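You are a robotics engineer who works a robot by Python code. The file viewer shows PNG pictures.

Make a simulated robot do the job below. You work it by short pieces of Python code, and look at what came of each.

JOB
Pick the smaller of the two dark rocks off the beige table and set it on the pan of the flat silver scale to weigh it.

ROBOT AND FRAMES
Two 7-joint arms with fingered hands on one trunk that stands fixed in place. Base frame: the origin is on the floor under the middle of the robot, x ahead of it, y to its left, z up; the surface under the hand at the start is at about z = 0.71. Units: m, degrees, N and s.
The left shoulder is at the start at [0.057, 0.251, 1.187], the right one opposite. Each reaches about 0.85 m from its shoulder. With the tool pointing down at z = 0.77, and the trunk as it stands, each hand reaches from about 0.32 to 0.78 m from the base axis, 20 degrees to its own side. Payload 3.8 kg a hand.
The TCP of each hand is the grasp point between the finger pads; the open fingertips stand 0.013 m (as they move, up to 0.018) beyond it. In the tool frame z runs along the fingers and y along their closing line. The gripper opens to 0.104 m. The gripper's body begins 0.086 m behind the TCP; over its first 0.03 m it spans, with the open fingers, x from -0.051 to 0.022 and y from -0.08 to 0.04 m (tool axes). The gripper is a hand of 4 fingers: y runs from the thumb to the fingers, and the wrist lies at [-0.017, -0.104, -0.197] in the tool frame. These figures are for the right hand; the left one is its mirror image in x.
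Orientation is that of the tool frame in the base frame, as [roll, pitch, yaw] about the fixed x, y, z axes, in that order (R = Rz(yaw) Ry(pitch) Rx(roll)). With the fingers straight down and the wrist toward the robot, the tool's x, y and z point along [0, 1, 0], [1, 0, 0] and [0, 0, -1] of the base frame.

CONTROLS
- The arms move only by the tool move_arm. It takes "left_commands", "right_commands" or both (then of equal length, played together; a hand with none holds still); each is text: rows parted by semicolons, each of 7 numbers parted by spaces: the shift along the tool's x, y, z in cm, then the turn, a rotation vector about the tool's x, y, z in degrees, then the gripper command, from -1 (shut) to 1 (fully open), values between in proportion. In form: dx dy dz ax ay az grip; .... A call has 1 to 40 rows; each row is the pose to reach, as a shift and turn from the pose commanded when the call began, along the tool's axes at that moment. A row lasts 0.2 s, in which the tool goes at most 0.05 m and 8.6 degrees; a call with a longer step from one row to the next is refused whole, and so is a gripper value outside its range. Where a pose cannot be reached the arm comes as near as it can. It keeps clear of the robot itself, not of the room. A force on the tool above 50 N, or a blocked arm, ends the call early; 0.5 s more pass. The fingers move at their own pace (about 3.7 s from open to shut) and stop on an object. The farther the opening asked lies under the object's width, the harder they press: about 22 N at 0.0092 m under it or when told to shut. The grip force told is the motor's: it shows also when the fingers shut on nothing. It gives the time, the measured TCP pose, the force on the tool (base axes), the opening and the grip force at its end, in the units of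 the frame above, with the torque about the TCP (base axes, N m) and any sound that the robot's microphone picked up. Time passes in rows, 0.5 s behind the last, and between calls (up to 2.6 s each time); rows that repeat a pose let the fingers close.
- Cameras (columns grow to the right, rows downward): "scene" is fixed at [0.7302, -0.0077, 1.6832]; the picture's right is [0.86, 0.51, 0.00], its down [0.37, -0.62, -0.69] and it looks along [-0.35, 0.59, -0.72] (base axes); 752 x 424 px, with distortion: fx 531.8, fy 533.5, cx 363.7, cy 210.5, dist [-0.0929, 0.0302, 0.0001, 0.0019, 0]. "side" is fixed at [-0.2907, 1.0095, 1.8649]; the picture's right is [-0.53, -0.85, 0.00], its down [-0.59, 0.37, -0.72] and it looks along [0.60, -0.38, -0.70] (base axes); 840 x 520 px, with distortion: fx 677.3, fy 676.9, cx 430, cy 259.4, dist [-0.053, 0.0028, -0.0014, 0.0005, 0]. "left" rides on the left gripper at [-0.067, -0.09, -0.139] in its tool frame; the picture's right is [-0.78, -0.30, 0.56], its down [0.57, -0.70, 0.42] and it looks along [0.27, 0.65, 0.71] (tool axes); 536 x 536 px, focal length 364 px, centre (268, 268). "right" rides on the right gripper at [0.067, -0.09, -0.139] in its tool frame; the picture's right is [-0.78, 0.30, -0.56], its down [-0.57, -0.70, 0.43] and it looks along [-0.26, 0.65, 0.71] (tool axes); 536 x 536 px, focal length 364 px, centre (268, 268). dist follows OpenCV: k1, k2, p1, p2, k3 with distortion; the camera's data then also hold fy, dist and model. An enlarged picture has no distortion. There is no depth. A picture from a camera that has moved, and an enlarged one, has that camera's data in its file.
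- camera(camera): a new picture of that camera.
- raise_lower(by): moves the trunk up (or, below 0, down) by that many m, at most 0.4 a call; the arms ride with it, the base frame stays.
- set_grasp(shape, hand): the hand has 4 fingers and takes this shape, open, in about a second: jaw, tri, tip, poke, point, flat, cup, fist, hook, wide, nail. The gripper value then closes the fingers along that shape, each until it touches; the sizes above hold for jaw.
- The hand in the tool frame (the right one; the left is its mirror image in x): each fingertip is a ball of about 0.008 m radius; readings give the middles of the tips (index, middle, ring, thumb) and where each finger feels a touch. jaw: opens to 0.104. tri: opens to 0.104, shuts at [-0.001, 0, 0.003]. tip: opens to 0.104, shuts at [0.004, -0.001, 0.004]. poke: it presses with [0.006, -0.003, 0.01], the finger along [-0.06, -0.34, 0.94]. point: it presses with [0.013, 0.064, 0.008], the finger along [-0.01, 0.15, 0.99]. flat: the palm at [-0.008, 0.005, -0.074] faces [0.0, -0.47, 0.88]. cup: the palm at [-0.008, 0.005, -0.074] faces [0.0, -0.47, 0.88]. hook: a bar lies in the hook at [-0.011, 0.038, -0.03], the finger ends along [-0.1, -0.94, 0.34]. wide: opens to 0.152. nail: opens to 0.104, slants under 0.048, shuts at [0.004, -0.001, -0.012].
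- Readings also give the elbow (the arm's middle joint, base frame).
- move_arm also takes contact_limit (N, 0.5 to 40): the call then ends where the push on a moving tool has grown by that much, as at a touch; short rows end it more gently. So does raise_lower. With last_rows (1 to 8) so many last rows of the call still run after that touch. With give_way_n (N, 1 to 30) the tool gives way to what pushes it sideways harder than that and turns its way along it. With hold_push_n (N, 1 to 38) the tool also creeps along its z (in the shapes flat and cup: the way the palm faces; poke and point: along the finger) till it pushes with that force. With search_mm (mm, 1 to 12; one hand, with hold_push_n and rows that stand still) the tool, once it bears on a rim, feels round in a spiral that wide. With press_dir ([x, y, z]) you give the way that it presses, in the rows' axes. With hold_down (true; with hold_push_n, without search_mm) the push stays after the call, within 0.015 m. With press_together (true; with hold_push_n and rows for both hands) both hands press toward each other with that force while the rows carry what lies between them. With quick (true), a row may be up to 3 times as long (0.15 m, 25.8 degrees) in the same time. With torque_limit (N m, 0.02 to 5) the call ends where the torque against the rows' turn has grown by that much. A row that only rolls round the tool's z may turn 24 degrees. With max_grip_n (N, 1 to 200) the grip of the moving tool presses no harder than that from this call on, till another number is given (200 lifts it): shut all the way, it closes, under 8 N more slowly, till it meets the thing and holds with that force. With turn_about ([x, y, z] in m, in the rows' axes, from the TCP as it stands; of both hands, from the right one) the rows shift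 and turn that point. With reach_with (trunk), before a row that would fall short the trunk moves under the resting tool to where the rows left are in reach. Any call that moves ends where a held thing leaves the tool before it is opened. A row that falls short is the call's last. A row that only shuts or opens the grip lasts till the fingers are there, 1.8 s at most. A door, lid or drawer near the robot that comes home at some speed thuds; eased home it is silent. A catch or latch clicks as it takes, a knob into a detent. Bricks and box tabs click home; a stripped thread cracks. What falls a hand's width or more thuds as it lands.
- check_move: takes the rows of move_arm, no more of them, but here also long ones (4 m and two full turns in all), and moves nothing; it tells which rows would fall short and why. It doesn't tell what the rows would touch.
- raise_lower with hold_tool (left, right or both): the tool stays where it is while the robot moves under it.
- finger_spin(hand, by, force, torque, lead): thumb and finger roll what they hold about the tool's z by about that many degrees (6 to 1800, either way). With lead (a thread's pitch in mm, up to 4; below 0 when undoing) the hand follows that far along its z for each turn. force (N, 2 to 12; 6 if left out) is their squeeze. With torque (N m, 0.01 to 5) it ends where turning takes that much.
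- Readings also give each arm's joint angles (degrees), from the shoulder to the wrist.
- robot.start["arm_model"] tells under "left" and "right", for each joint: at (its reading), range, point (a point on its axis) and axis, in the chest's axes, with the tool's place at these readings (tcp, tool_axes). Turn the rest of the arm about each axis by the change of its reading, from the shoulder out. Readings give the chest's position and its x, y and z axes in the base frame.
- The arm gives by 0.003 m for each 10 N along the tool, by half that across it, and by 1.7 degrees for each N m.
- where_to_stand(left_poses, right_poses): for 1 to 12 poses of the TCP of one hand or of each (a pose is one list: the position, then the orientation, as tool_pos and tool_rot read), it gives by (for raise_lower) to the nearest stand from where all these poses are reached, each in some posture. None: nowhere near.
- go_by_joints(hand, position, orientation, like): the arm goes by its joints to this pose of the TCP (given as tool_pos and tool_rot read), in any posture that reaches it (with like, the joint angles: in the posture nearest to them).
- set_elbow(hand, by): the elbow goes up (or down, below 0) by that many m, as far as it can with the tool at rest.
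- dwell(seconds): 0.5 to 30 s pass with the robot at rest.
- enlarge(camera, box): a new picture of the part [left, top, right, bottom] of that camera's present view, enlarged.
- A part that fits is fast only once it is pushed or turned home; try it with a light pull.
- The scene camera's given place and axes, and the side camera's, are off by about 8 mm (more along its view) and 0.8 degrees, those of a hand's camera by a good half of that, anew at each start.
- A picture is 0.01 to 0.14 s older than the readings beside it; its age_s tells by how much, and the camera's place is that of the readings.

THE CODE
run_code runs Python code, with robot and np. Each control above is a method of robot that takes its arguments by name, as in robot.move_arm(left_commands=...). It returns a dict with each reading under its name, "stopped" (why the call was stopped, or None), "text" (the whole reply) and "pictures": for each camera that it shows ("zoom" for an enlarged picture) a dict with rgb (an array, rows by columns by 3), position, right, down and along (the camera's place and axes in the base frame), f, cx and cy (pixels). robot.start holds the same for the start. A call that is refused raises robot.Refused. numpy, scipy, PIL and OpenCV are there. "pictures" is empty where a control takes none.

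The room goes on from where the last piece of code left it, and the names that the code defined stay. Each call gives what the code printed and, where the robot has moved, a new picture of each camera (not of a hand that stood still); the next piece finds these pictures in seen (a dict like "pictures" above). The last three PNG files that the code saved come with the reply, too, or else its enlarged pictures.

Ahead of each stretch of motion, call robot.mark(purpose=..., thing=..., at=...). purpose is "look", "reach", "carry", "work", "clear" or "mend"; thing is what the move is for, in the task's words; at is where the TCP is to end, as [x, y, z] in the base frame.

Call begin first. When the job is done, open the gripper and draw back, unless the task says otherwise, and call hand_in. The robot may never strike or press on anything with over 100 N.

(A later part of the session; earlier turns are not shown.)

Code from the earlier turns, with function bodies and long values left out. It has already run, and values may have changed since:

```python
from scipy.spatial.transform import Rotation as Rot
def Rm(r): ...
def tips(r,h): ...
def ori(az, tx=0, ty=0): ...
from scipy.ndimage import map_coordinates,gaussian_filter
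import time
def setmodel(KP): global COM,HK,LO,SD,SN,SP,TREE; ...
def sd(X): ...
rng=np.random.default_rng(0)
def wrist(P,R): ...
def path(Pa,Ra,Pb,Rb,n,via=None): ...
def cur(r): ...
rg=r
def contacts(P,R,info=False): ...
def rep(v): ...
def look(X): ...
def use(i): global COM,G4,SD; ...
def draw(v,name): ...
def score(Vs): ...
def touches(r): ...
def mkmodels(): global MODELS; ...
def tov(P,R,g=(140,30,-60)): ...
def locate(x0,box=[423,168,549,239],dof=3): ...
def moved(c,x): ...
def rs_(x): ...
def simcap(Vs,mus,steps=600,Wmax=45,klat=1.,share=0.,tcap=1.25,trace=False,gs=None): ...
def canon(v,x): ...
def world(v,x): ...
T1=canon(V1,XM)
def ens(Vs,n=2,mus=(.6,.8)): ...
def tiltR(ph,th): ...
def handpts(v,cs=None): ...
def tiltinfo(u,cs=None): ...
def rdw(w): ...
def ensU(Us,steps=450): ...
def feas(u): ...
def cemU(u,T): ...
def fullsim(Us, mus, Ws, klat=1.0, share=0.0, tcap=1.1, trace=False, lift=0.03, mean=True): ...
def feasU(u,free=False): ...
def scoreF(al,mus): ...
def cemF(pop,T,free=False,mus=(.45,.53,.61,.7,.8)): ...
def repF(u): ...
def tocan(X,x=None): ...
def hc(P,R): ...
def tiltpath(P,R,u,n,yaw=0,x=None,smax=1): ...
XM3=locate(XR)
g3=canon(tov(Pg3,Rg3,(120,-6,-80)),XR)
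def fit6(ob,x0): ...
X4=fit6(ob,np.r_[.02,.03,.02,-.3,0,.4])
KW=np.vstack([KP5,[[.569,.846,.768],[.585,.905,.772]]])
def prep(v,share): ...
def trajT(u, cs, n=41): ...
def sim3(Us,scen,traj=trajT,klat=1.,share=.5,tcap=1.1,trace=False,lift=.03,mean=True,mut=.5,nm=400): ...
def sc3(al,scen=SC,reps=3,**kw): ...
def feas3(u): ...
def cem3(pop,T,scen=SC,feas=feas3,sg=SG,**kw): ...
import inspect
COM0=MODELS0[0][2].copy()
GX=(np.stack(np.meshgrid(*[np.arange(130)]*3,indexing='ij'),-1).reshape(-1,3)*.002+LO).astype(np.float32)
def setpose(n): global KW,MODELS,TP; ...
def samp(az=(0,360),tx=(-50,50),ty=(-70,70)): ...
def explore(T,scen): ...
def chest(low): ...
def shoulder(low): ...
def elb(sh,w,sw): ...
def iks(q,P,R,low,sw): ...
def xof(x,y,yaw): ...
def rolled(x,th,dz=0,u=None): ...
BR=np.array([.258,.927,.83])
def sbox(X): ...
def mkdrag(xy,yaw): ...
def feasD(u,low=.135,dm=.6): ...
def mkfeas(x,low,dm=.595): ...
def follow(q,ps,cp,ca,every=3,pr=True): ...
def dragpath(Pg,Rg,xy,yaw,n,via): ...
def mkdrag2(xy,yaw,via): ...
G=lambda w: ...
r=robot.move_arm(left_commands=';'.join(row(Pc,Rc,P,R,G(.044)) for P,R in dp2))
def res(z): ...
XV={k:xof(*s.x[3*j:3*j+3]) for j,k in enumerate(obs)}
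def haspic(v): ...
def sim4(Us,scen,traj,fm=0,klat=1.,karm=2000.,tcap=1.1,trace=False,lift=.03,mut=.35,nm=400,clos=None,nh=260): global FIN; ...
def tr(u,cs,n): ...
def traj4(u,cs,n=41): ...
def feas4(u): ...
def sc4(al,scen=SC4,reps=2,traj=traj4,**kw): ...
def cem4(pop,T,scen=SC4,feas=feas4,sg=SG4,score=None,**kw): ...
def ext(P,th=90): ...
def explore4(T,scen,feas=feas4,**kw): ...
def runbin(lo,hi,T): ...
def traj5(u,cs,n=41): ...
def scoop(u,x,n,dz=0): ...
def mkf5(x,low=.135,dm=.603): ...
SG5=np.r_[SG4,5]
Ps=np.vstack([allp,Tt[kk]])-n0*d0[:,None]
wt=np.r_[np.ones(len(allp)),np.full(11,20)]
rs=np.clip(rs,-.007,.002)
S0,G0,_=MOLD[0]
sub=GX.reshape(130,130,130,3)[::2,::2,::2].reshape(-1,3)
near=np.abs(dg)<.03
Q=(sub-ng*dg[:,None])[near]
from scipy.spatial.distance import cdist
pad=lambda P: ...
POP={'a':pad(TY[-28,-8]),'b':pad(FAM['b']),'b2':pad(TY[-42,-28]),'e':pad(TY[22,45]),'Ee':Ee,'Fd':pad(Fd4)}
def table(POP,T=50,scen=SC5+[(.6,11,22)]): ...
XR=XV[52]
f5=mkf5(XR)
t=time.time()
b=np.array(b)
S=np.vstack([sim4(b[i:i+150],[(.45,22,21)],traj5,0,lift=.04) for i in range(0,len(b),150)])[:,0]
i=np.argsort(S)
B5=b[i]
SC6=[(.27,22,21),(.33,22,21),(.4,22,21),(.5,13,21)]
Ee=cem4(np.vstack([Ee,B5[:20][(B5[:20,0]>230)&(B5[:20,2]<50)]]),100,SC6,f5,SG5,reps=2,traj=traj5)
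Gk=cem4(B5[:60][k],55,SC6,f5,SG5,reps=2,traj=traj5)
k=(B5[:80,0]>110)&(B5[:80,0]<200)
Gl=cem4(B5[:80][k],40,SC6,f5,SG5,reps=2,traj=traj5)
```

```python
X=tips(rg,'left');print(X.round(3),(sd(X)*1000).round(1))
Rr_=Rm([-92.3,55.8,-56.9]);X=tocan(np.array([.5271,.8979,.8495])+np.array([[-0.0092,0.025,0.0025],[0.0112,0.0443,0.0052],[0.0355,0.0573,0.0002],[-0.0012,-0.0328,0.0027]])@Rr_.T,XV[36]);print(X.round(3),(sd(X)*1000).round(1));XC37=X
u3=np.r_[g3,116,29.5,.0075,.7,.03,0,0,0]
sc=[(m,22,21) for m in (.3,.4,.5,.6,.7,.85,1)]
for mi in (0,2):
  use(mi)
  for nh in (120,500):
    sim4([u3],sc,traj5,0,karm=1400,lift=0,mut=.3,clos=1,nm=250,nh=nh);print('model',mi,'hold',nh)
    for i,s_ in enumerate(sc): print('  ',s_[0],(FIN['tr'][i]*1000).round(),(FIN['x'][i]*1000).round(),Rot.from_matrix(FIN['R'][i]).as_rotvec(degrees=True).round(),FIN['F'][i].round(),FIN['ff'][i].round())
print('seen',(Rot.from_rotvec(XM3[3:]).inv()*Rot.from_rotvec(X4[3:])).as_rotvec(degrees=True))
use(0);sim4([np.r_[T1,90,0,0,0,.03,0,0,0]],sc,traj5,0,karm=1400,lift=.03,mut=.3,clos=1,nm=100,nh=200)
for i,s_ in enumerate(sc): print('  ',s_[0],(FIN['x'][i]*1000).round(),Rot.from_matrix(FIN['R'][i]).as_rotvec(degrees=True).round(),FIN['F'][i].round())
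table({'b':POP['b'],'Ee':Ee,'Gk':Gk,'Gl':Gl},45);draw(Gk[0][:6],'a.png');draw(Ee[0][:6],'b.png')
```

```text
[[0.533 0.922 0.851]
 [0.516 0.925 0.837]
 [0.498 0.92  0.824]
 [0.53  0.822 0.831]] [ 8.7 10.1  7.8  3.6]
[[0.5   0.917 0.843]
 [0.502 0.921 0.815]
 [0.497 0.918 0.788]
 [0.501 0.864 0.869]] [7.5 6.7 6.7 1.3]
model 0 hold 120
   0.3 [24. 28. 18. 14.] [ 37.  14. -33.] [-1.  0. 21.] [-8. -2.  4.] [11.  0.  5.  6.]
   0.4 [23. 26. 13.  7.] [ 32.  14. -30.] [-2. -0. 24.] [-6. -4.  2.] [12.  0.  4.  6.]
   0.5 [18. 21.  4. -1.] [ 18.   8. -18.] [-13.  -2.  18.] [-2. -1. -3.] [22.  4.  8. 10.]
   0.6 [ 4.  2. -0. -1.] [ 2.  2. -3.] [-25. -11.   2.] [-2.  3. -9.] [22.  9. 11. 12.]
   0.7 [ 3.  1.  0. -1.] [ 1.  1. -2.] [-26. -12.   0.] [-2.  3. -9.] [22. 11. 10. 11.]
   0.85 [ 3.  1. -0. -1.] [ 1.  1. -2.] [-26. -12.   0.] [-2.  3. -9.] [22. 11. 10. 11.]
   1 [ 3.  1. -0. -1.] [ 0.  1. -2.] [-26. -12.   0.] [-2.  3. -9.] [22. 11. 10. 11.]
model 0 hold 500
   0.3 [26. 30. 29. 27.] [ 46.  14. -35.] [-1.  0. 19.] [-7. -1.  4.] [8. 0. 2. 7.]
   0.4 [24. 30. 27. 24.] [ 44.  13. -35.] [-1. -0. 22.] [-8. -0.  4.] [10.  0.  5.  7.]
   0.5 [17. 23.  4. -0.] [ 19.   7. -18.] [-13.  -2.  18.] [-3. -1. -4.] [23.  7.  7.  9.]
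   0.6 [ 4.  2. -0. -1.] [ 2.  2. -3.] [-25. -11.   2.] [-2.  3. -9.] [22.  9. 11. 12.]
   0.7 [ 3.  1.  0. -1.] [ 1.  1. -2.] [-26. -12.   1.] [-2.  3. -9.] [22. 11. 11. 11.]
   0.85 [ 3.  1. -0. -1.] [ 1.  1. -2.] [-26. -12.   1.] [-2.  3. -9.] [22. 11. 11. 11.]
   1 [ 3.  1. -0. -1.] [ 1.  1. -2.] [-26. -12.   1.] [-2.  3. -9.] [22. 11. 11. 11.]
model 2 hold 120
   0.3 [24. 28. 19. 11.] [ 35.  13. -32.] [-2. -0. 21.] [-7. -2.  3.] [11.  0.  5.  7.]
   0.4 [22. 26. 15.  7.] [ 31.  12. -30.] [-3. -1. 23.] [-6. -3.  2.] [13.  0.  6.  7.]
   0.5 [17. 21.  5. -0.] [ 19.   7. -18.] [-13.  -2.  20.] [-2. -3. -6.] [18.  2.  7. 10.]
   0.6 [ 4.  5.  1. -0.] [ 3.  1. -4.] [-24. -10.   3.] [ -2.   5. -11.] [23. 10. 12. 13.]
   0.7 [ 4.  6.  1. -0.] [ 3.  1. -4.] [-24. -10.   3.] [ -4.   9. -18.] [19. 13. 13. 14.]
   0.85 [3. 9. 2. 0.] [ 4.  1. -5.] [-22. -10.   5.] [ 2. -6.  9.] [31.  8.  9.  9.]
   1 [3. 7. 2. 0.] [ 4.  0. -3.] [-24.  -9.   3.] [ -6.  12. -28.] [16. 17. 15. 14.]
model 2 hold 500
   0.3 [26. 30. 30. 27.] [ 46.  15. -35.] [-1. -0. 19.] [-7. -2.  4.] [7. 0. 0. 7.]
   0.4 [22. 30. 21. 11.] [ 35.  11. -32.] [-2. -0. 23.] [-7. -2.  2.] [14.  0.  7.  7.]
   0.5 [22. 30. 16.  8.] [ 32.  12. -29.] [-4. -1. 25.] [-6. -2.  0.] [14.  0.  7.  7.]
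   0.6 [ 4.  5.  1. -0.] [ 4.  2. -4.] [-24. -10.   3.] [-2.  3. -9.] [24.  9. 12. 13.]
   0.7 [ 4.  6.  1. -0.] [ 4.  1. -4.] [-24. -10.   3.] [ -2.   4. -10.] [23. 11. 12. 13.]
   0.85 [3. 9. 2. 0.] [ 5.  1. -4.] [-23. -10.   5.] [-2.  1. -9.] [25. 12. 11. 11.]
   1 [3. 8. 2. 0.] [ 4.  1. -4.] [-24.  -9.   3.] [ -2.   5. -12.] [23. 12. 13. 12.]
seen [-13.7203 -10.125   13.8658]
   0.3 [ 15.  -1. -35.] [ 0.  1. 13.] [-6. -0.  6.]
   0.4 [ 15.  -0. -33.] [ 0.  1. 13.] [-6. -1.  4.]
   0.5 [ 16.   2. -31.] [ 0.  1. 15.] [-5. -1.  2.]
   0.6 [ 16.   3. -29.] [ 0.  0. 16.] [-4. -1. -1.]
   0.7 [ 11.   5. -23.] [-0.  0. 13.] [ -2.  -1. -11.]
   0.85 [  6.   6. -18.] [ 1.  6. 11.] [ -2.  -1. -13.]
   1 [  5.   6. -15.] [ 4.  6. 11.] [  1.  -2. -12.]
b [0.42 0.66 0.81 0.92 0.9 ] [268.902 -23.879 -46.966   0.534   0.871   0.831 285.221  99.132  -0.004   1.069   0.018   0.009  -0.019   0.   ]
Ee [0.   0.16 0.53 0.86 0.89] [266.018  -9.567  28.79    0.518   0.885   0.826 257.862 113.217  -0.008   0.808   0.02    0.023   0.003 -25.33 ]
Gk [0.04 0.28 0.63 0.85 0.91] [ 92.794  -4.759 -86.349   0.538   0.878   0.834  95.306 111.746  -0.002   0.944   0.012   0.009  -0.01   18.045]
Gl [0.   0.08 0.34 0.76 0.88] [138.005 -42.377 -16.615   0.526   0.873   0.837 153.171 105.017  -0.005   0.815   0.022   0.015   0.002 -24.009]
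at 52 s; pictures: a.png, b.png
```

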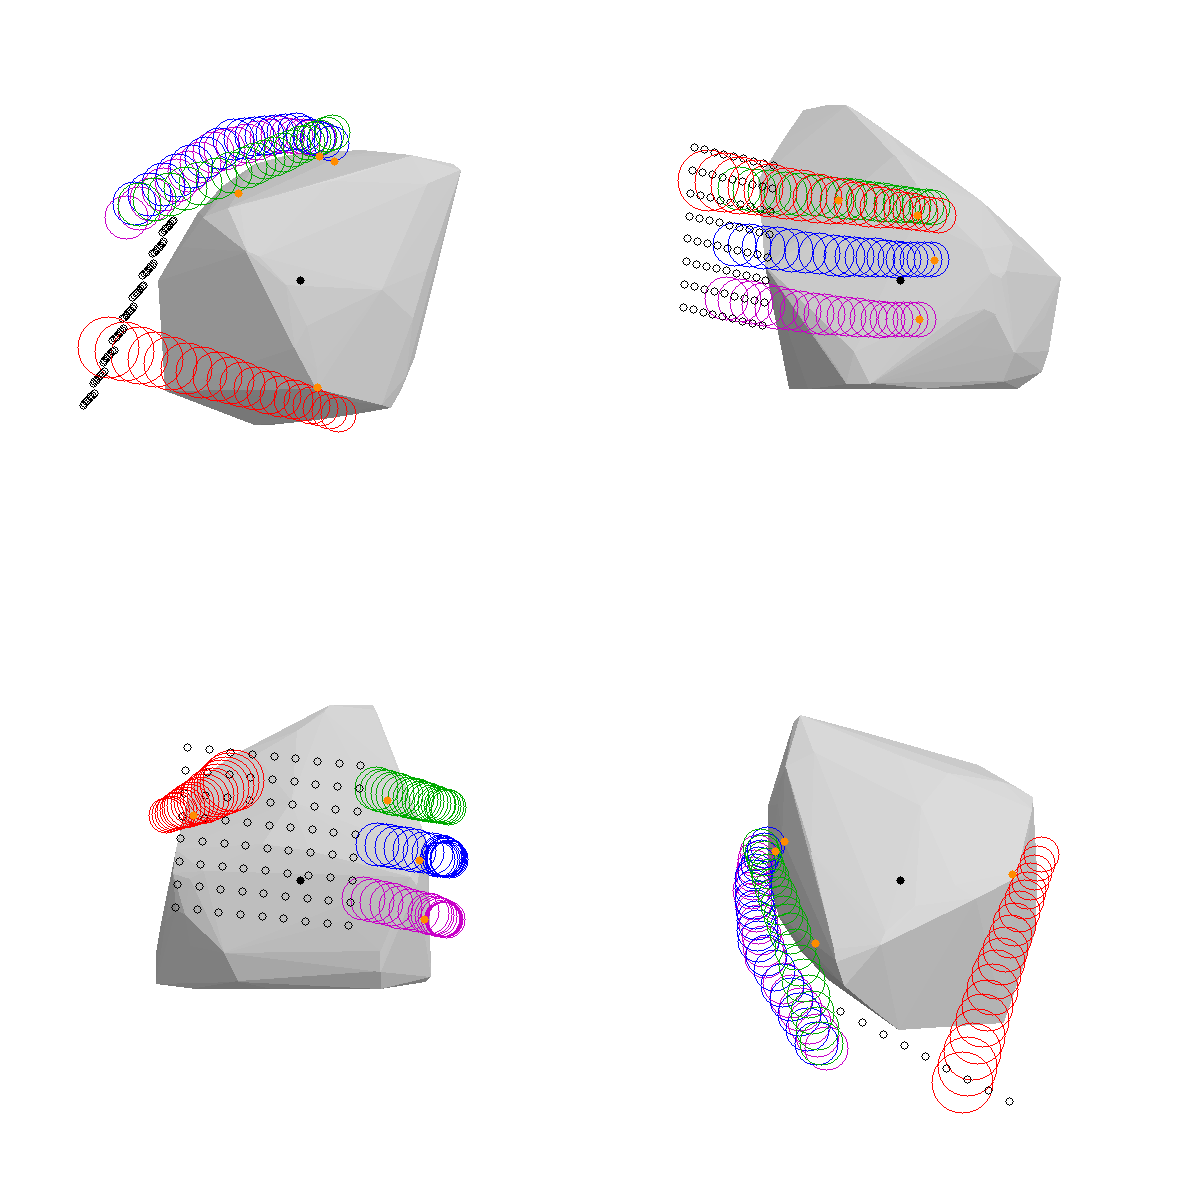

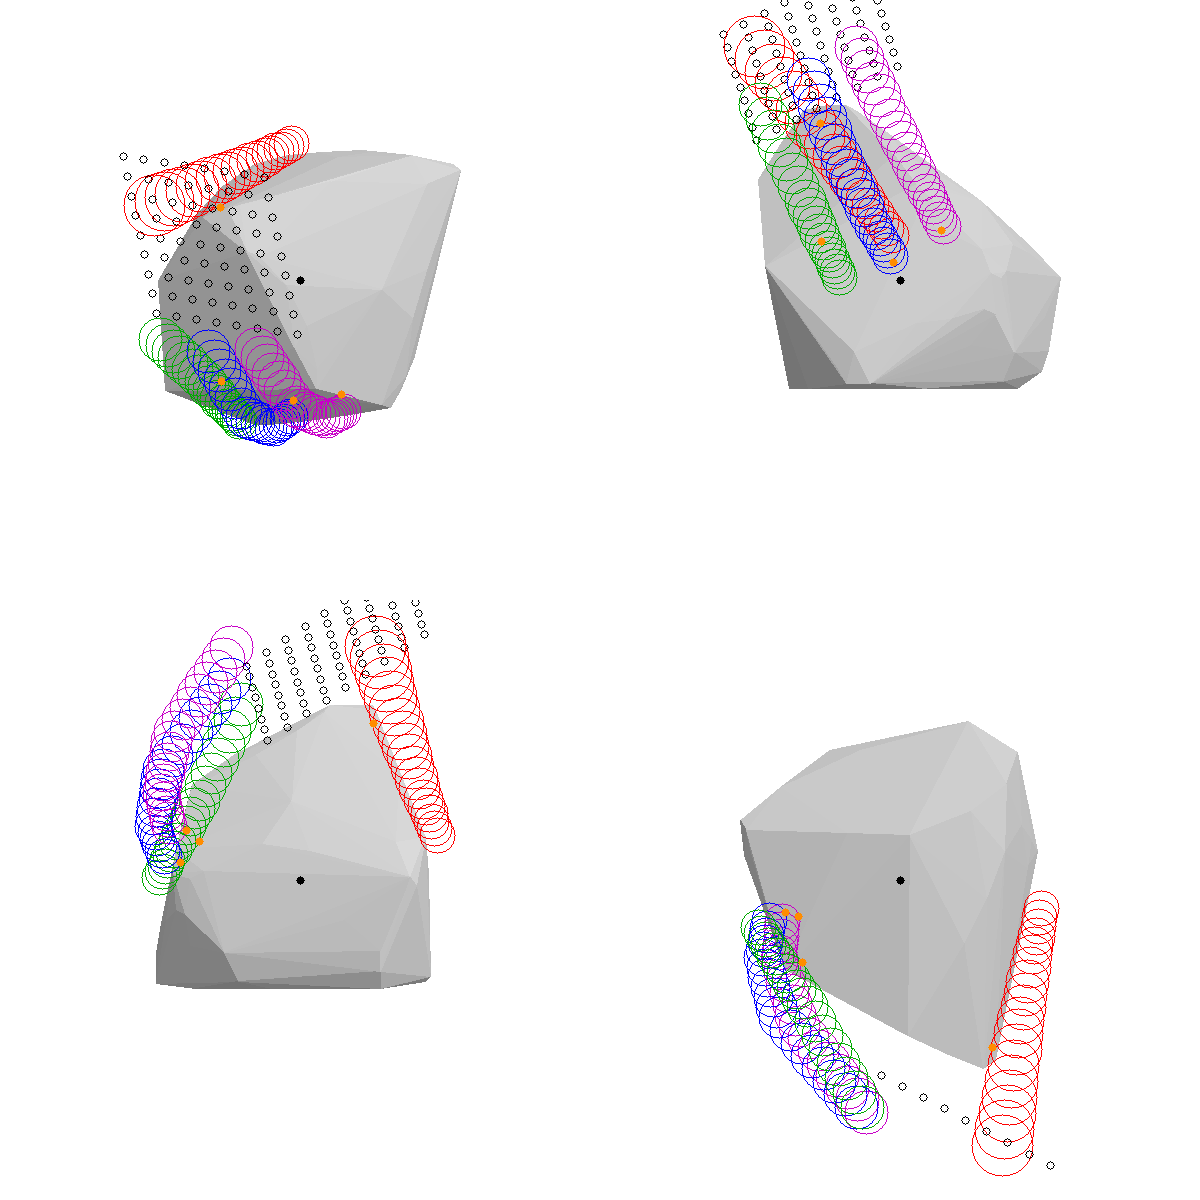

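```python
Te=np.vstack([tips(rg,'left')-[.001,0,0],XC37]);S_keep=SD;SD,G4=S0,G0
d1,n1=look(Te);Ps2=np.vstack([Ps,Te-n1*d1[:,None]]);rs2=np.r_[rs,np.clip(d1-np.tile([.0068,.0068,.0068,.007],2),-.008,.002)];wt2=np.r_[wt,np.full(8,15)];print(rs2[-8:])
cor=np.zeros(len(sub));tmp=[]
for i in range(0,len(Q),10000):
    Kk_=np.exp(-cdist(Q[i:i+10000],Ps2,'sqeuclidean')/(2*.007**2))*wt2;tmp.append((Kk_@rs2-.0005*.3)/(Kk_.sum(1)+.3))
cor[near]=np.concatenate(tmp);cor=map_coordinates(cor.reshape(65,65,65),((GX-LO)/.004).T,order=1,mode='nearest').reshape(130,130,130)
NEW=[]
for j,(a,dc) in enumerate(zip((1,1.25,.75,1,.5),([0,0,0],[.002,.001,-.004],[-.001,0,-.002],[.005,.002,0],[.003,.001,.002]))):
    nz=gaussian_filter(rng.normal(size=(33,33,33)),1.2);nz=map_coordinates(nz/nz.std()*(.0012 if j else 0),((GX-LO)/.0081).T,order=2,mode='nearest').reshape(130,130,130)
    S=(S0-a*cor+nz).astype(np.float32);NEW.append((S,np.stack([S,*np.gradient(S,.002)],-1).reshape(-1,4),COM0+dc))
MODELS0=NEW;setpose(None)
def sc5(al,scen=SC6,reps=3,traj=traj5,**kw):
    O=[]
    for i,k,fm,mt,tc in zip(rng.permutation(5)[:reps],rng.permutation([.4,.7,1,1,1.6]),rng.permutation([0,0,0,0,1]),rng.permutation([.27,.3,.33,.4,.5]),rng.permutation([.8,1.1,1.1,1.1,1.5])):
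        use(i);e=np.r_[rng.normal(size=6)*[1.2,1,1,.0016,.0016,.0016],0,0,rng.normal()*.002,np.zeros(len(al[0])-9)];sc=np.array(scen,float);sc[:,0]*=rng.uniform(.92,1.08)
        us=[]
        for u in al:
            u=u+e;R=ori(*u[:3])
            for _ in range(4):
                if contacts(u[3:6],R) is not None: break
                u[3:6]-=.002*R[:,2]
            us.append(u)
        d=sim4(us,sc,traj,fm,klat=k,mut=mt,tcap=tc,karm=1600,lift=.04,nh=200,**kw)
        if (d<99).any(): d[FIN['ok']]+=10*(FIN['gn'].reshape(-1,len(sc))>.5)
        O.append(np.clip(1-d/35,0,1)**.5)
    use(0);return np.mean(O,0)
def f6(u): return f5(u) and min(wrist(*p)[2] for p in scoop(u,XR,6))>.852
k=(B5[:80,0]<110)&(B5[:80,2]<-62);g=Gk.copy();g[:,2]+=8;g[:,3]-=.001
Gk=cem4(np.vstack([g,B5[:80][k]]),75,SC6,f6,SG5,sc5,reps=3)
```

```text
[ 0.0007  0.002   0.0011 -0.0063 -0.0003 -0.0009 -0.0013 -0.0043]
[ 83.2243  -5.091  -79.6378   0.54     0.8776   0.8376  78.8637 110.1741  -0.0061   0.8106   0.0072   0.0212  -0.0271  16.5544] [0.59 0.89 0.92 0.92]
at 52 s; pictures: none, as the robot has not moved
```

```python
k=(B5[:90,0]<115)&(B5[:90,2]>=-62);print(k.sum())
Gm=cem4(B5[:90][k],100,SC6,lambda u:u[2]>-62 and f6(u),SG5,sc5,reps=3)
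```

```text
11
[ 84.7123  -7.7507 -52.4599   0.533    0.8776   0.8356  89.7713  96.4475  -0.0064   0.767    0.0085   0.0176  -0.0098   7.7264] [0.   0.46 0.94 0.95]
at 52 s; pictures: none, as the robot has not moved
```

```python
Gk=cem4(Gk,100,SC6,f6,SG5,sc5,reps=3);print(Gk.round(3))
```

```text
[ 86.2331  -3.391  -79.3489   0.5395   0.8739   0.8372  86.5094 110.8253  -0.0067   0.7468   0.0077   0.0192  -0.0333  11.7522] [0.76 0.9  0.93 0.92]
[[ 83.138  -1.753 -80.373   0.541   0.874   0.839  81.246 108.979  -0.007   0.849   0.008   0.016  -0.043  16.033]
 [ 84.928  -4.349 -79.696   0.539   0.874   0.837  87.123 111.621  -0.007   0.766   0.007   0.022  -0.028   0.934]
 [ 85.132  -5.224 -79.64    0.54    0.875   0.837  83.932 113.172  -0.005   0.793   0.007   0.023  -0.028   3.787]
 [ 86.776  -3.013 -77.815   0.54    0.874   0.837  87.892 107.224  -0.008   0.578   0.007   0.021  -0.035  20.555]
 [ 88.477  -3.493 -78.857   0.539   0.874   0.838  87.797 113.103  -0.006   0.604   0.007   0.021  -0.029  10.157]
 [ 88.947  -2.512 -79.712   0.538   0.873   0.836  91.066 110.853  -0.006   0.891   0.01    0.013  -0.036  19.047]]
at 52 s; pictures: none, as the robot has not moved
```

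```python
Ee=cem4(Ee,100,SC6,f6,SG5,sc5,reps=3)
```

```text
[264.0834  -7.8822  31.495    0.5218   0.8839   0.8237 260.6117 102.1487  -0.006    0.8583   0.0123   0.0268  -0.0277 -31.3962] [0.   0.31 0.72 0.82]
at 52 s; pictures: none, as the robot has not moved
```

```python
def table(POP,T=50,scen=[(.27,22,21),(.33,22,21),(.4,22,21),(.5,22,21),(.5,13,21),(.5,22,28)],**kw):
    al=np.vstack([p[:3] for p in POP.values()]);t=time.time();O_=[]
    while time.time()-t<T: O_.append(sc5(al,scen,reps=5,**kw))
    print(len(O_))
    for k,s_,u in zip(POP,np.mean(O_,0).reshape(len(POP),3,-1).mean(1),al.reshape(len(POP),3,-1).mean(1)): print(k,s_.round(2),u.round(3))
table({'b':POP['b'],'Ee':Ee,'Gk':Gk,'Gm':Gm},95)
```

```text
21
b [0.73 0.87 0.9  0.91 0.91 0.86] [269.263 -24.24  -46.109   0.534   0.871   0.831 286.283  99.017  -0.004   1.101   0.017   0.009  -0.021   0.   ]
Ee [0.02 0.29 0.73 0.88 0.83 0.74] [264.193  -7.099  30.957   0.522   0.884   0.824 259.376 102.664  -0.006   0.807   0.012   0.027  -0.026 -32.128]
Gk [0.51 0.81 0.9  0.92 0.9  0.85] [ 84.4    -3.776 -79.903   0.54    0.874   0.838  84.1   111.257  -0.007   0.802   0.007   0.02   -0.033   6.918]
Gm [0.01 0.25 0.66 0.91 0.82 0.73] [ 84.616  -6.614 -53.214   0.534   0.879   0.835  90.598  94.997  -0.007   0.666   0.008   0.02   -0.004   9.342]
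at 52 s; pictures: none, as the robot has not moved
```

```python
UK=Gk.mean(0);print(UK.round(4));contacts(UK[3:6],ori(*UK[:3]),True);draw(UK[:6],'a.png')
sim4([UK],[(.45,22,21)],traj5,0,karm=1600,lift=.04,mut=.3,trace=True,nm=600)
X,rr=handpts(UK);T,pp=traj5(UK,None,12);print(np.c_[np.linspace(0,UK[7],12),pp,(T[:,2]@(X-COM).T-rr).min(1)+pp[:,2],(T[:,2]@(KW-COM).T).min(1)+pp[:,2]].round(3))
var=[('base',0,0),('x',3,-.005),('x',3,-.01),('y',4,.004),('y',4,-.004),('z',5,.005),('z',5,-.005),('az',0,8),('az',0,-8),('c',10,-.004),('c',10,.006),('c',10,.022),('del',8,.007),('lat',12,.03),('bump',11,-.02),('th',7,-20)]
al=[UK+np.eye(14)[i]*d for _,i,d in var];t=time.time();O_=[]
while time.time()-t<75: O_.append(sc5(al,[(.3,22,21),(.4,22,21),(.5,22,21)],reps=5))
for v_,s_ in zip(var,np.mean(O_,0)): print(v_,s_.round(2))
```

```text
[ 86.2331  -3.391  -79.3489   0.5395   0.8739   0.8372  86.5094 110.8253  -0.0067   0.7468   0.0077   0.0192  -0.0333  11.7522]
 palm 0.0044
  t [0.5267 0.8309 0.8431] [-0.37 -0.92  0.14] seg 14 ang 1.8 clear 0.016 table 0.068
  i [0.5147 0.9118 0.8501] [-0.17  0.95  0.25] seg 7 ang 1.8 clear 0.010 table 0.072
  m [0.5453 0.9221 0.8219] [0.03 0.99 0.16] seg 18 ang 1.8 clear 0.015 table 0.051
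  r [0.5384 0.9242 0.7984] [-0.07  0.99  0.1 ] seg 18 ang 0.2 clear 0.017 table 0.027
  s 0.00 [ 1. -1. -1.] [-0.  0.  0.] [12.  5.  4.  4.] [5. 2. 1. 1.] palm 0.0 table 21.0 trav [1. 2. 1. 1.]
  s 0.08 [ 1. -1. -1.] [ 1. -1.  0.] [15.  4.  4.  4.] [6. 1. 2. 1.] palm 0.0 table 26.0 trav [0. 4. 2. 1.]
  s 0.17 [ 0. -2. -1.] [ 1.  0. -0.] [15.  3.  4.  4.] [7. 2. 2. 2.] palm 0.0 table 27.0 trav [-0.  4.  2.  2.]
  s 0.25 [-1. -2. -1.] [1. 2. 0.] [16.  4.  4.  4.] [7. 2. 2. 2.] palm 0.0 table 27.0 trav [-0.  5.  2.  2.]
  s 0.33 [-1. -2. -1.] [1. 3. 0.] [17.  4.  4.  4.] [6. 2. 2. 2.] palm 0.0 table 27.0 trav [-0.  4.  2.  2.]
  s 0.42 [-2. -1. -1.] [1. 4. 1.] [15.  6.  4.  5.] [5. 1. 2. 2.] palm 0.0 table 22.0 trav [0. 4. 2. 1.]
  s 0.50 [-2. -1. -1.] [2. 4. 1.] [14.  7.  5.  6.] [5. 1. 2. 1.] palm 0.0 table 16.0 trav [1. 3. 1. 1.]
  s 0.58 [-2. -0. -1.] [2. 4. 1.] [12.  9.  6.  7.] [4. 2. 2. 2.] palm 0.0 table 11.0 trav [2. 3. 1. 0.]
  s 0.67 [-2.  1. -1.] [2. 4. 1.] [11. 10.  7.  8.] [4. 3. 2. 2.] palm 0.0 table 5.0 trav [ 2.  2.  0. -0.]
  s 0.75 [-1.  2. -2.] [2. 4. 2.] [10. 11.  8.  9.] [4. 4. 2. 2.] palm 0.0 table 1.0 trav [ 3.  1. -0. -1.]
  s 0.83 [-0.  2. -3.] [4. 4. 3.] [ 9.  9.  9. 11.] [3. 3. 2. 2.] palm 0.0 table 0.0 trav [ 4.  2. -1. -2.]
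  s 0.92 [-0.  2. -2.] [4. 4. 3.] [ 9.  9.  9. 10.] [2. 3. 1. 2.] palm 0.0 table 0.0 trav [ 4.  2. -1. -2.]
  s 1.00 [-0.  2. -2.] [3. 4. 3.] [ 9. 10.  9. 10.] [2. 3. 1. 1.] palm 0.0 table 0.0 trav [ 4.  2. -1. -2.]
  s 1.00 [-0.  2. -2.] [3. 4. 3.] [ 9. 10.  9. 10.] [2. 3. 1. 1.] palm 0.0 table 0.0 trav [ 4.  2. -1. -2.]
  s 1.00 [ 0.  2. -2.] [3. 4. 3.] [ 9. 10.  9. 10.] [2. 3. 1. 1.] palm 0.0 table 0.0 trav [ 4.  2. -1. -2.]
  s 1.00 [ 0.  2. -2.] [3. 4. 3.] [ 9. 10.  9. 10.] [2. 3. 1. 1.] palm 0.0 table 0.0 trav [ 4.  2. -1. -2.]
  s 1.00 [ 0.  2. -2.] [3. 4. 3.] [ 9. 10.  9. 10.] [2. 3. 1. 1.] palm 0.0 table 0.0 trav [ 4.  2. -1. -2.]
  s 1.00 [ 0.  2. -2.] [3. 4. 3.] [ 9. 10.  9. 10.] [2. 3. 1. 1.] palm 0.0 table 0.0 trav [ 4.  2. -1. -2.]
[[  0.      0.      0.      0.045   0.026   0.   ]
 [ 10.075   0.004   0.012   0.048   0.018  -0.003]
 [ 20.15    0.008   0.024   0.052   0.012  -0.005]
 [ 30.225   0.011   0.034   0.056   0.008  -0.007]
 [ 40.3     0.015   0.042   0.06    0.003  -0.007]
 [ 50.375   0.018   0.05    0.065   0.002  -0.003]
 [ 60.45    0.022   0.056   0.07    0.002   0.002]
 [ 70.525   0.025   0.061   0.073   0.002   0.007]
 [ 80.6     0.028   0.064   0.074   0.002   0.013]
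 [ 90.675   0.031   0.066   0.075   0.002   0.02 ]
 [100.75    0.034   0.067   0.077   0.002   0.02 ]
 [110.825   0.037   0.067   0.079   0.002   0.021]]
('base', 0, 0) [0.72 0.91 0.94]
('x', 3, -0.005) [0.64 0.94 0.96]
('x', 3, -0.01) [0.33 0.82 0.94]
('y', 4, 0.004) [0.66 0.89 0.91]
('y', 4, -0.004) [0.76 0.93 0.95]
('z', 5, 0.005) [0.41 0.73 0.85]
('z', 5, -0.005) [0.69 0.93 0.95]
('az', 0, 8) [0.38 0.66 0.82]
('az', 0, -8) [0.51 0.81 0.83]
('c', 10, -0.004) [0.55 0.83 0.9 ]
('c', 10, 0.006) [0.42 0.9  0.94]
('c', 10, 0.022) [0.16 0.74 0.91]
('del', 8, 0.007) [0.34 0.66 0.85]
('lat', 12, 0.03) [0.57 0.86 0.93]
('bump', 11, -0.02) [0.26 0.67 0.88]
('th', 7, -20) [0.36 0.72 0.84]
at 52 s; pictures: a.png
```

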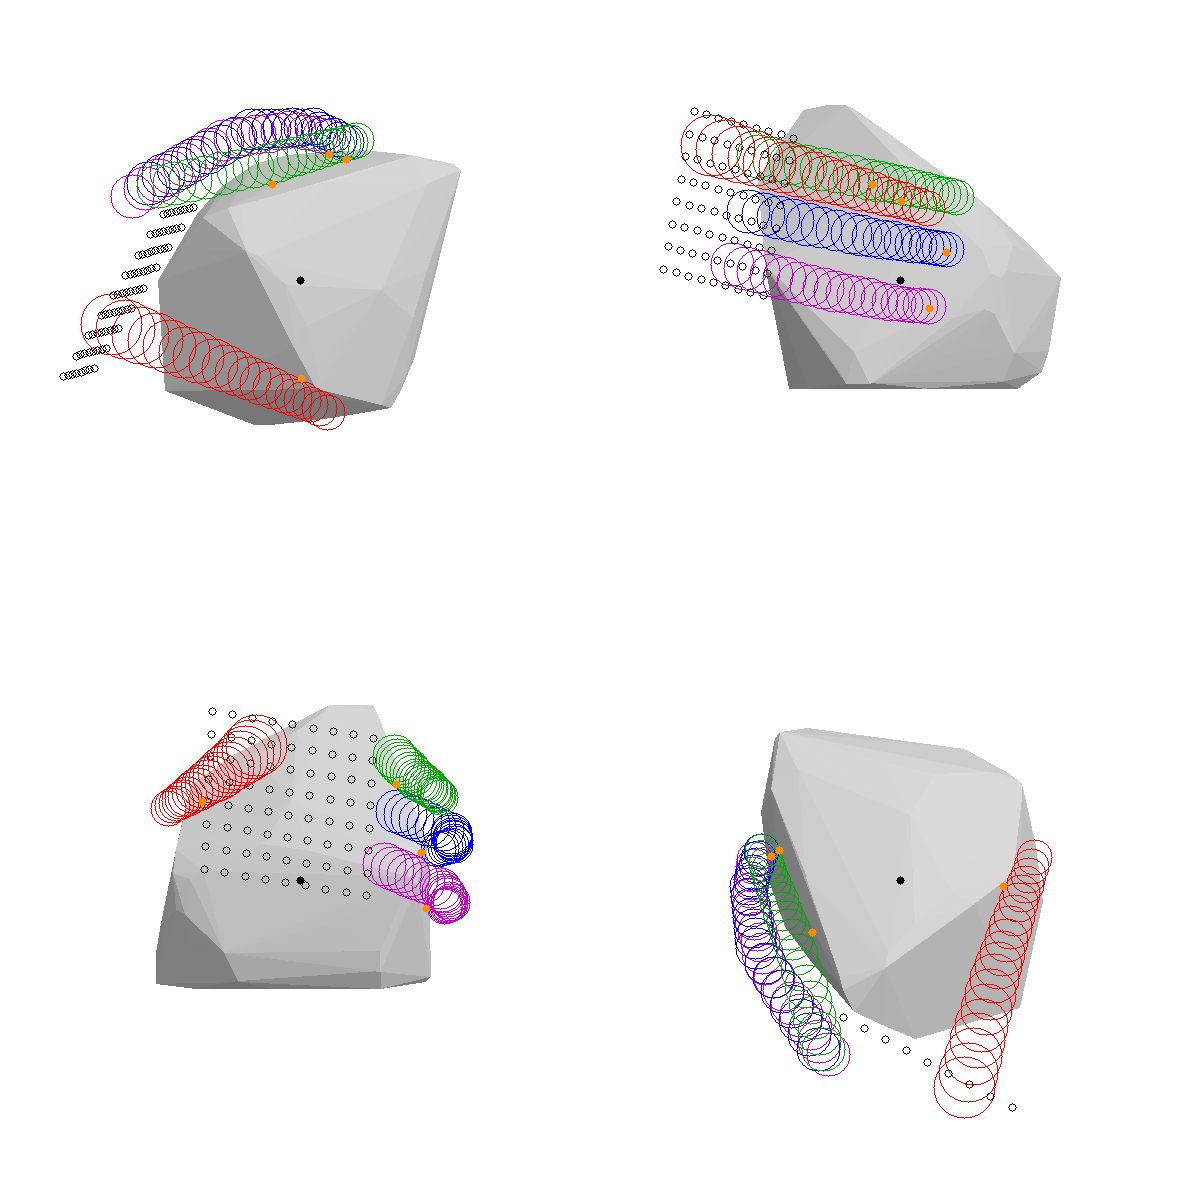

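```python
src=inspect.getsource(sim4);SRC4=src
src=src.replace("D_.append(p[:6]+traj(u,p[6],nm+1));","tj=traj(u,p[6],nm+1);X_,r_=handpts(u,p[6]);D_.append(p[:6]+tj+((tj[0][:,2]@(X_-COM).T-r_).min(1)+tj[1][:,2],));")
src=src.replace("TT,PP_=[","TT,PP_,HC=[").replace("for i in range(8)]","for i in range(9)]")
src=src.replace("h=h+.04*(Fh/karm-h)","h0=h;h=h+.04*(Fh/karm-h);h[:,2]=np.maximum(h[:,2],-HC[:,j]-lift*np.clip((it-110-nm)/100,0,1))").replace("((.04*(Fh/karm-h))[:,None]@T)","((h-h0)[:,None]@T)")
exec(src)
def traj5(u,cs,n=41):
    T,pp=traj4(u,cs,n);s=np.linspace(0,1,n);pp[:,2]+=.018*np.clip((s*u[7]-58)/40,0,1.3);return Rot.from_rotvec(np.outer(s*np.radians(u[13]),[0,0,1])).as_matrix()@T,pp
exec(inspect.getsource(sc5).replace("karm=1600","karm=rng.choice([1400,1400,3500])"))
g=Gk.copy();g[:,3]-=.002;g[:,5]-=.002
Gk=cem4(np.vstack([Gk,g]),100,SC6,lambda u:u[10]>=.009 and f6(u),SG5,sc5,reps=3);print(Gk.round(3))
```

```text
[ 89.4122  -5.9762 -78.607    0.5357   0.8696   0.8339  90.9811 100.2505  -0.0062   0.5677   0.0132   0.017   -0.0486  14.2273] [0.   0.09 0.84 0.93]
[[ 88.543  -6.584 -77.705   0.536   0.871   0.834  90.233 103.203  -0.006   0.641   0.013   0.013  -0.053  13.244]
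 [ 88.248  -6.679 -78.681   0.536   0.87    0.833  86.669 101.38   -0.007   0.753   0.013   0.015  -0.051  12.648]
 [ 89.914  -4.041 -78.129   0.536   0.869   0.834  95.     99.977  -0.006   0.406   0.014   0.02   -0.047  12.426]
 [ 88.723  -7.085 -78.132   0.537   0.869   0.833  89.655 104.874  -0.007   0.601   0.013   0.016  -0.046  15.141]
 [ 87.851  -6.809 -78.059   0.535   0.87    0.834  88.902 101.187  -0.006   0.454   0.011   0.017  -0.042   9.207]
 [ 93.194  -4.66  -80.936   0.534   0.869   0.835  95.428  90.881  -0.006   0.55    0.014   0.02   -0.053  22.698]]
at 52 s; pictures: none, as the robot has not moved
```

```python
Gk=cem4(Gk,100,SC6,lambda u:u[10]>=.009 and f6(u),SG5,sc5,reps=5);print(Gk.round(3))
```

```text
[ 87.8463  -6.3009 -79.9994   0.5384   0.8693   0.8334  89.1731 106.9549  -0.0058   0.7096   0.0145   0.017   -0.0531  18.507 ] [0.   0.12 0.62 0.88]
[[ 85.428  -7.136 -81.691   0.54    0.87    0.832  85.777 100.803  -0.003   0.542   0.013   0.016  -0.054  14.039]
 [ 86.56   -3.507 -81.316   0.537   0.868   0.834  89.58  108.239  -0.007   0.852   0.015   0.016  -0.05   20.055]
 [ 87.     -8.69  -80.271   0.54    0.87    0.832  89.858 101.136  -0.004   0.451   0.013   0.016  -0.054  12.436]
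 [ 89.221  -4.958 -80.097   0.538   0.868   0.834  87.81  111.843  -0.007   0.745   0.017   0.016  -0.052  21.434]
 [ 89.263  -8.256 -77.989   0.538   0.871   0.835  90.728 109.186  -0.007   0.756   0.013   0.018  -0.057  21.602]
 [ 89.606  -5.259 -78.633   0.537   0.869   0.833  91.286 110.522  -0.006   0.911   0.016   0.019  -0.052  21.476]]
at 52 s; pictures: none, as the robot has not moved
```

```python
UK=Gk.mean(0);print(UK.round(4))
al=[UK+np.eye(14)[i]*d for _,i,d in var]+[POP['b'][0]];t=time.time();O_=[]
while time.time()-t<75: O_.append(sc5(al,[(.3,22,21),(.4,22,21),(.5,22,21)],reps=5))
for v_,s_ in zip(var+['b'],np.mean(O_,0)): print(v_,s_.round(2))
sp=scoop(UK,XR,15);Pg,Rg=sp[0];P0,R0=cur(r);print(np.degrees(Rot.from_matrix(R0.T@Rg).magnitude()),hc(P0,R0),hc(Pg,Rg))
Pp=Pg-.02*Rg[:,2];pa=path(P0,R0,Pp,Rg,11)
follow(r['left_joint angles'],pa+sp,np.array(r['chest position']),np.array(r['chest axes']),2);print(wrist(Pg,Rg),wrist(*sp[-1]))
```

```text
[ 87.8463  -6.3009 -79.9994   0.5384   0.8693   0.8334  89.1731 106.9549  -0.0058   0.7096   0.0145   0.017   -0.0531  18.507 ]
('base', 0, 0) [0.04 0.72 0.78]
('x', 3, -0.005) [0.   0.47 0.86]
('x', 3, -0.01) [0.   0.19 0.78]
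('y', 4, 0.004) [0.02 0.63 0.78]
('y', 4, -0.004) [0.06 0.79 0.87]
('z', 5, 0.005) [0.03 0.56 0.82]
('z', 5, -0.005) [0.03 0.62 0.76]
('az', 0, 8) [0.01 0.3  0.75]
('az', 0, -8) [0.03 0.37 0.64]
('c', 10, -0.004) [0.12 0.69 0.79]
('c', 10, 0.006) [0.02 0.72 0.78]
('c', 10, 0.022) [0.02 0.7  0.79]
('del', 8, 0.007) [0.02 0.71 0.81]
('lat', 12, 0.03) [0.01 0.71 0.84]
('bump', 11, -0.02) [0.02 0.69 0.82]
('th', 7, -20) [0.01 0.63 0.9 ]
b [0.55 0.85 0.9 ]
63.548869551548684 [0.043, 0.032, 0.02, 0.023, 0.013, 0.056] [0.006, 0.012, 0.014, 0.017, 0.004, 0.021]
   0 [0.583 0.752 0.855] [ 39.  50.  -2.  77. -17. -76.  99.] [0.222 0.497 0.879] ball 0.049 d 0.521 err 0.000
   2 [0.578 0.75  0.852] [ 37.  48.   1.  79. -22. -76. 110.] [0.217 0.489 0.865] ball 0.048 d 0.516 err 0.000
   4 [0.573 0.749 0.848] [ 34.  44.   4.  79. -29. -75. 124.] [0.215 0.475 0.847] ball 0.054 d 0.515 err 0.000
   6 [0.567 0.747 0.843] [ 34.  40.   7.  79. -36. -75. 138.] [0.219 0.458 0.832] ball 0.067 d 0.517 err 0.000
   8 [0.562 0.746 0.839] [ 34.  36.   8.  77. -42. -74. 151.] [0.225 0.444 0.822] ball 0.082 d 0.523 err 0.000
   10 [0.559 0.745 0.837] [ 35.  34.   9.  75. -45. -74. 160.] [0.231 0.434 0.818] ball 0.094 d 0.528 err 0.000
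   12 [0.565 0.771 0.836] [ 40.  35.  11.  69. -42. -71. 164.] [0.247 0.437 0.83 ] ball 0.103 d 0.544 err 0.000
   14 [0.551 0.791 0.841] [ 41.  34.  19.  71. -34. -70. 166.] [0.25  0.439 0.834] ball 0.104 d 0.540 err 0.000
   16 [0.54  0.808 0.846] [ 42.  34.  26.  72. -27. -69. 169.] [0.254 0.44  0.838] ball 0.106 d 0.537 err 0.000
   18 [0.532 0.822 0.85 ] [ 44.  33.  33.  72. -20. -67. 172.] [0.26  0.441 0.842] ball 0.110 d 0.537 err 0.000
   20 [0.527 0.834 0.854] [ 48.  31.  43.  72. -15. -65. 172.] [0.275 0.432 0.846] ball 0.126 d 0.537 err 0.000
   22 [0.525 0.844 0.855] [ 53.  28.  52.  71. -11. -61. 172.] [0.292 0.422 0.853] ball 0.144 d 0.539 err 0.000
   24 [0.526 0.85  0.861] [ 58.  26.  60.  70.  -6. -58. 172.] [0.309 0.415 0.864] ball 0.157 d 0.540 err 0.000
   25 [0.529 0.853 0.863] [ 60.  25.  64.  70.  -3. -56. 172.] [0.317 0.411 0.87 ] ball 0.162 d 0.542 err 0.000
[0.5227 0.544  0.8622] [0.4074 0.685  0.9468]
at 52 s; pictures: none, as the robot has not moved
```

```python
SC7=[(.32,22,21),(.39,22,21),(.48,22,23),(.5,13,21)];f7=lambda u:u[10]>=.008 and f6(u)
Ee=cem4(Ee,103,SC7,f7,SG5,sc5,reps=3)
```

```text
[259.9657  -6.8294  34.4477   0.5213   0.8813   0.8215 260.7126  94.5396  -0.0048   0.7812   0.0163   0.0185  -0.0275 -16.8713] [0.   0.33 0.51 0.75]
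at 52 s; pictures: none, as the robot has not moved
```

```python
g=Gm.copy();g[:,10]=.01
Gm=cem4(g,103,SC7,f7,SG5,sc5,reps=3)
```

```text
[ 81.3646 -10.5066 -54.2287   0.5333   0.8743   0.8344  85.3494 107.6334  -0.0039   0.7825   0.0113   0.0215  -0.0198  12.0538] [0.   0.36 0.72 0.94]
at 52 s; pictures: none, as the robot has not moved
```

```python
Bb=cem4(POP['b'],103,SC7,lambda u:u[10]>=.008 and feas4(u),SG5,sc5,reps=3)
```

```text
[270.2522 -24.9442 -48.8623   0.5273   0.8681   0.8339 275.7433 105.7055  -0.0037   1.0056   0.0171   0.0146  -0.0293 -14.6602] [0.93 0.93 0.94 0.93]
at 52 s; pictures: none, as the robot has not moved
```

```python
table({'b':Bb,'Ee':Ee,'Gk':Gk,'Gm':Gm},100)
```

```text
20
b [0.65 0.86 0.91 0.94 0.89 0.88] [270.628 -25.177 -50.096   0.528   0.868   0.834 273.452 104.077  -0.005   1.025   0.018   0.014  -0.031 -17.139]
Ee [0.   0.01 0.29 0.79 0.59 0.44] [259.076  -7.42   33.678   0.521   0.882   0.821 261.031  91.957  -0.005   0.696   0.016   0.019  -0.024 -17.803]
Gk [0.01 0.2  0.64 0.84 0.82 0.7 ] [ 86.329  -6.444 -81.093   0.539   0.869   0.833  88.405 103.393  -0.005   0.615   0.013   0.016  -0.053  15.51 ]
Gm [0.   0.04 0.48 0.9  0.88 0.77] [ 81.385 -11.356 -52.589   0.533   0.874   0.834  84.561 106.538  -0.004   0.79    0.011   0.02   -0.017  11.209]
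at 52 s; pictures: none, as the robot has not moved
```

```python
UB=Bb.mean(0);print(UB.round(4));contacts(UB[3:6],ori(*UB[:3]),True);draw(UB[:6],'a.png')
sim4([UB],[(.4,22,21)],traj5,0,karm=1500,lift=.04,mut=.3,trace=True,nm=600,nh=110)
X,rr=handpts(UB);T,pp=traj5(UB,None,12);print(np.c_[np.linspace(0,UB[7],12),pp,(T[:,2]@(X-COM).T-rr).min(1)+pp[:,2],(T[:,2]@(KW-COM).T).min(1)+pp[:,2]].round(3))
def clr(u,ps):
    HX,HR=handpts(u);R_=ori(*u[:3]);HL=(HX-u[3:6])@R_;KL=(KW-u[3:6])@R_
    H=np.vstack([P+HL@R.T for P,R in ps]);K_=np.vstack([P+KL@R.T for P,R in ps]);hr=np.tile(HR,len(ps))
    return 'scale: hand %.3f rock %.3f  big %.3f'%((sbox(H)-hr).min(),sbox(K_).min(),(np.linalg.norm(H-BR,axis=1)-hr).min()-.09)
for tg in ((.575,.66,165),(.575,.66,180),(.58,.62,160),(.56,.70,175),(.59,.64,175)):
    for yw in (15,45):
        u=UB.copy();u[13]=yw;ps=scoop(u,xof(*tg),8)
        print(tg,yw,clr(u,ps),[[round(float(np.linalg.norm(wrist(*p)-shoulder(l))),3) for p in (ps[0],ps[4],ps[7])] for l in (.135,.05)],wrist(*ps[0]).round(2),wrist(*ps[-1]).round(2))
```

```text
[270.2522 -24.9442 -48.8623   0.5273   0.8681   0.8339 275.7433 105.7055  -0.0037   1.0056   0.0171   0.0146  -0.0293 -14.6602]
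 palm 0.0324
  t [0.5318 0.9092 0.859 ] [0.25 0.75 0.61] seg 15 ang 0.2 clear 0.023 table 0.086
  i [0.5175 0.8226 0.8139] [-0.19 -0.94  0.28] seg 18 ang 2.5 clear 0.015 table 0.040
  m [0.5346 0.8169 0.7965] [-0.05 -0.98  0.22] seg 18 ang -6.5 clear 0.013 table 0.024
  r [0.5492 0.8214 0.7863] [ 0.49 -0.72 -0.48] seg 18 ang -6.5 clear 0.014 table 0.010
  s 0.00 [-2.  3. -2.] [ 0. -0.  1.] [21.  7.  7.  8.] [4. 3. 3. 3.] palm 0.0 table 23.0 trav [4. 5. 4. 3.]
  s 0.08 [-1.  4. -3.] [-1. -1. -1.] [23.  6.  7.  8.] [6. 2. 2. 2.] palm 0.0 table 23.0 trav [3. 6. 5. 3.]
  s 0.17 [-1.  4. -3.] [-1. -1. -1.] [24.  6.  6.  8.] [6. 3. 2. 1.] palm 0.0 table 23.0 trav [3. 7. 5. 3.]
  s 0.25 [-0.  4. -3.] [-0. -1. -1.] [24.  6.  6.  8.] [5. 2. 2. 2.] palm 0.0 table 23.0 trav [3. 7. 5. 4.]
  s 0.33 [-0.  4. -4.] [ 0. -3. -1.] [23.  6.  6.  9.] [4. 2. 3. 3.] palm 0.0 table 21.0 trav [4. 7. 5. 3.]
  s 0.42 [ 0.  3. -4.] [ 0. -3. -1.] [22.  7.  7. 10.] [3. 3. 3. 3.] palm 0.0 table 18.0 trav [5. 7. 4. 3.]
  s 0.50 [-0.  3. -4.] [ 0. -4. -1.] [21.  8.  8. 11.] [3. 3. 3. 2.] palm 0.0 table 14.0 trav [5. 6. 4. 2.]
  s 0.58 [ 0.  1. -5.] [ 0. -4. -1.] [16. 12. 10. 13.] [3. 5. 4. 4.] palm 0.0 table 0.0 trav [7. 5. 3. 1.]
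  s 0.67 [-0.  0. -5.] [ 0. -4. -0.] [16. 13. 10. 13.] [3. 4. 4. 3.] palm 0.0 table 0.0 trav [7. 4. 3. 1.]
  s 0.75 [-0.  0. -5.] [ 1. -4. -0.] [16. 14. 10. 13.] [3. 3. 3. 3.] palm 0.0 table 0.0 trav [7. 4. 3. 1.]
  s 0.83 [-1.  0. -5.] [ 1. -4.  0.] [16. 15. 10. 13.] [3. 3. 3. 3.] palm 0.0 table 0.0 trav [7. 4. 3. 1.]
  s 0.92 [-1.  0. -4.] [ 1. -3.  0.] [16. 15. 10. 12.] [3. 2. 2. 3.] palm 0.0 table 0.0 trav [7. 4. 3. 1.]
  s 1.00 [-2.  1. -4.] [ 1. -3.  1.] [17. 15. 10. 11.] [4. 2. 2. 3.] palm 0.0 table 0.0 trav [7. 5. 3. 1.]
  s 1.00 [-2.  1. -4.] [ 1. -3.  1.] [17. 15. 10. 11.] [4. 2. 2. 3.] palm 0.0 table 0.0 trav [7. 5. 3. 2.]
  s 1.00 [-2.  1. -4.] [ 1. -3.  1.] [17. 16. 10. 11.] [4. 2. 2. 3.] palm 0.0 table 0.0 trav [7. 5. 3. 2.]
[[  0.      0.     -0.      0.045   0.009   0.   ]
 [  9.61   -0.001  -0.013   0.051   0.006  -0.001]
 [ 19.219  -0.003  -0.025   0.057   0.004  -0.003]
 [ 28.829  -0.004  -0.036   0.063   0.002  -0.003]
 [ 38.438  -0.006  -0.047   0.068   0.002  -0.002]
 [ 48.048  -0.008  -0.056   0.072   0.002  -0.   ]
 [ 57.658  -0.01   -0.064   0.075   0.002   0.002]
 [ 67.267  -0.012  -0.072   0.082   0.006   0.012]
 [ 76.877  -0.014  -0.078   0.089   0.01    0.023]
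 [ 86.486  -0.016  -0.084   0.097   0.015   0.036]
 [ 96.096  -0.018  -0.088   0.103   0.019   0.047]
 [105.705  -0.02   -0.092   0.111   0.023   0.055]]
(0.575, 0.66, 165) 15 scale: hand 0.090 rock 0.033  big 0.050 [[0.518, 0.707, 0.758], [0.552, 0.737, 0.797]] [0.41 0.66 0.98] [0.44 0.9  0.85]
(0.575, 0.66, 165) 45 scale: hand 0.087 rock 0.033  big 0.050 [[0.518, 0.644, 0.64], [0.552, 0.675, 0.683]] [0.41 0.66 0.98] [0.38 0.79 0.85]
(0.575, 0.66, 180) 15 scale: hand 0.077 rock 0.039  big 0.010 [[0.488, 0.648, 0.696], [0.524, 0.679, 0.736]] [0.41 0.62 0.98] [0.38 0.86 0.85]
(0.575, 0.66, 180) 45 scale: hand 0.067 rock 0.039  big 0.056 [[0.488, 0.586, 0.583], [0.524, 0.619, 0.629]] [0.41 0.62 0.98] [0.36 0.73 0.85]
(0.58, 0.62, 160) 15 scale: hand 0.076 rock 0.037  big 0.082 [[0.502, 0.694, 0.746], [0.537, 0.725, 0.786]] [0.42 0.64 0.98] [0.46 0.87 0.85]
(0.58, 0.62, 160) 45 scale: hand 0.067 rock 0.037  big 0.079 [[0.502, 0.631, 0.628], [0.537, 0.664, 0.672]] [0.42 0.64 0.98] [0.4  0.76 0.85]
(0.56, 0.7, 175) 15 scale: hand 0.103 rock 0.036  big -0.005 [[0.52, 0.697, 0.747], [0.553, 0.726, 0.784]] [0.4  0.67 0.98] [0.38 0.91 0.85]
(0.56, 0.7, 175) 45 scale: hand 0.103 rock 0.036  big 0.022 [[0.52, 0.634, 0.63], [0.553, 0.665, 0.672]] [0.4  0.67 0.98] [0.35 0.79 0.85]
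(0.59, 0.64, 175) 15 scale: hand 0.074 rock 0.052  big 0.041 [[0.492, 0.658, 0.707], [0.528, 0.69, 0.747]] [0.43 0.61 0.98] [0.41 0.85 0.85]
(0.59, 0.64, 175) 45 scale: hand 0.063 rock 0.052  big 0.084 [[0.492, 0.596, 0.592], [0.528, 0.629, 0.638]] [0.43 0.61 0.98] [0.38 0.73 0.85]
at 52 s; pictures: a.png
```

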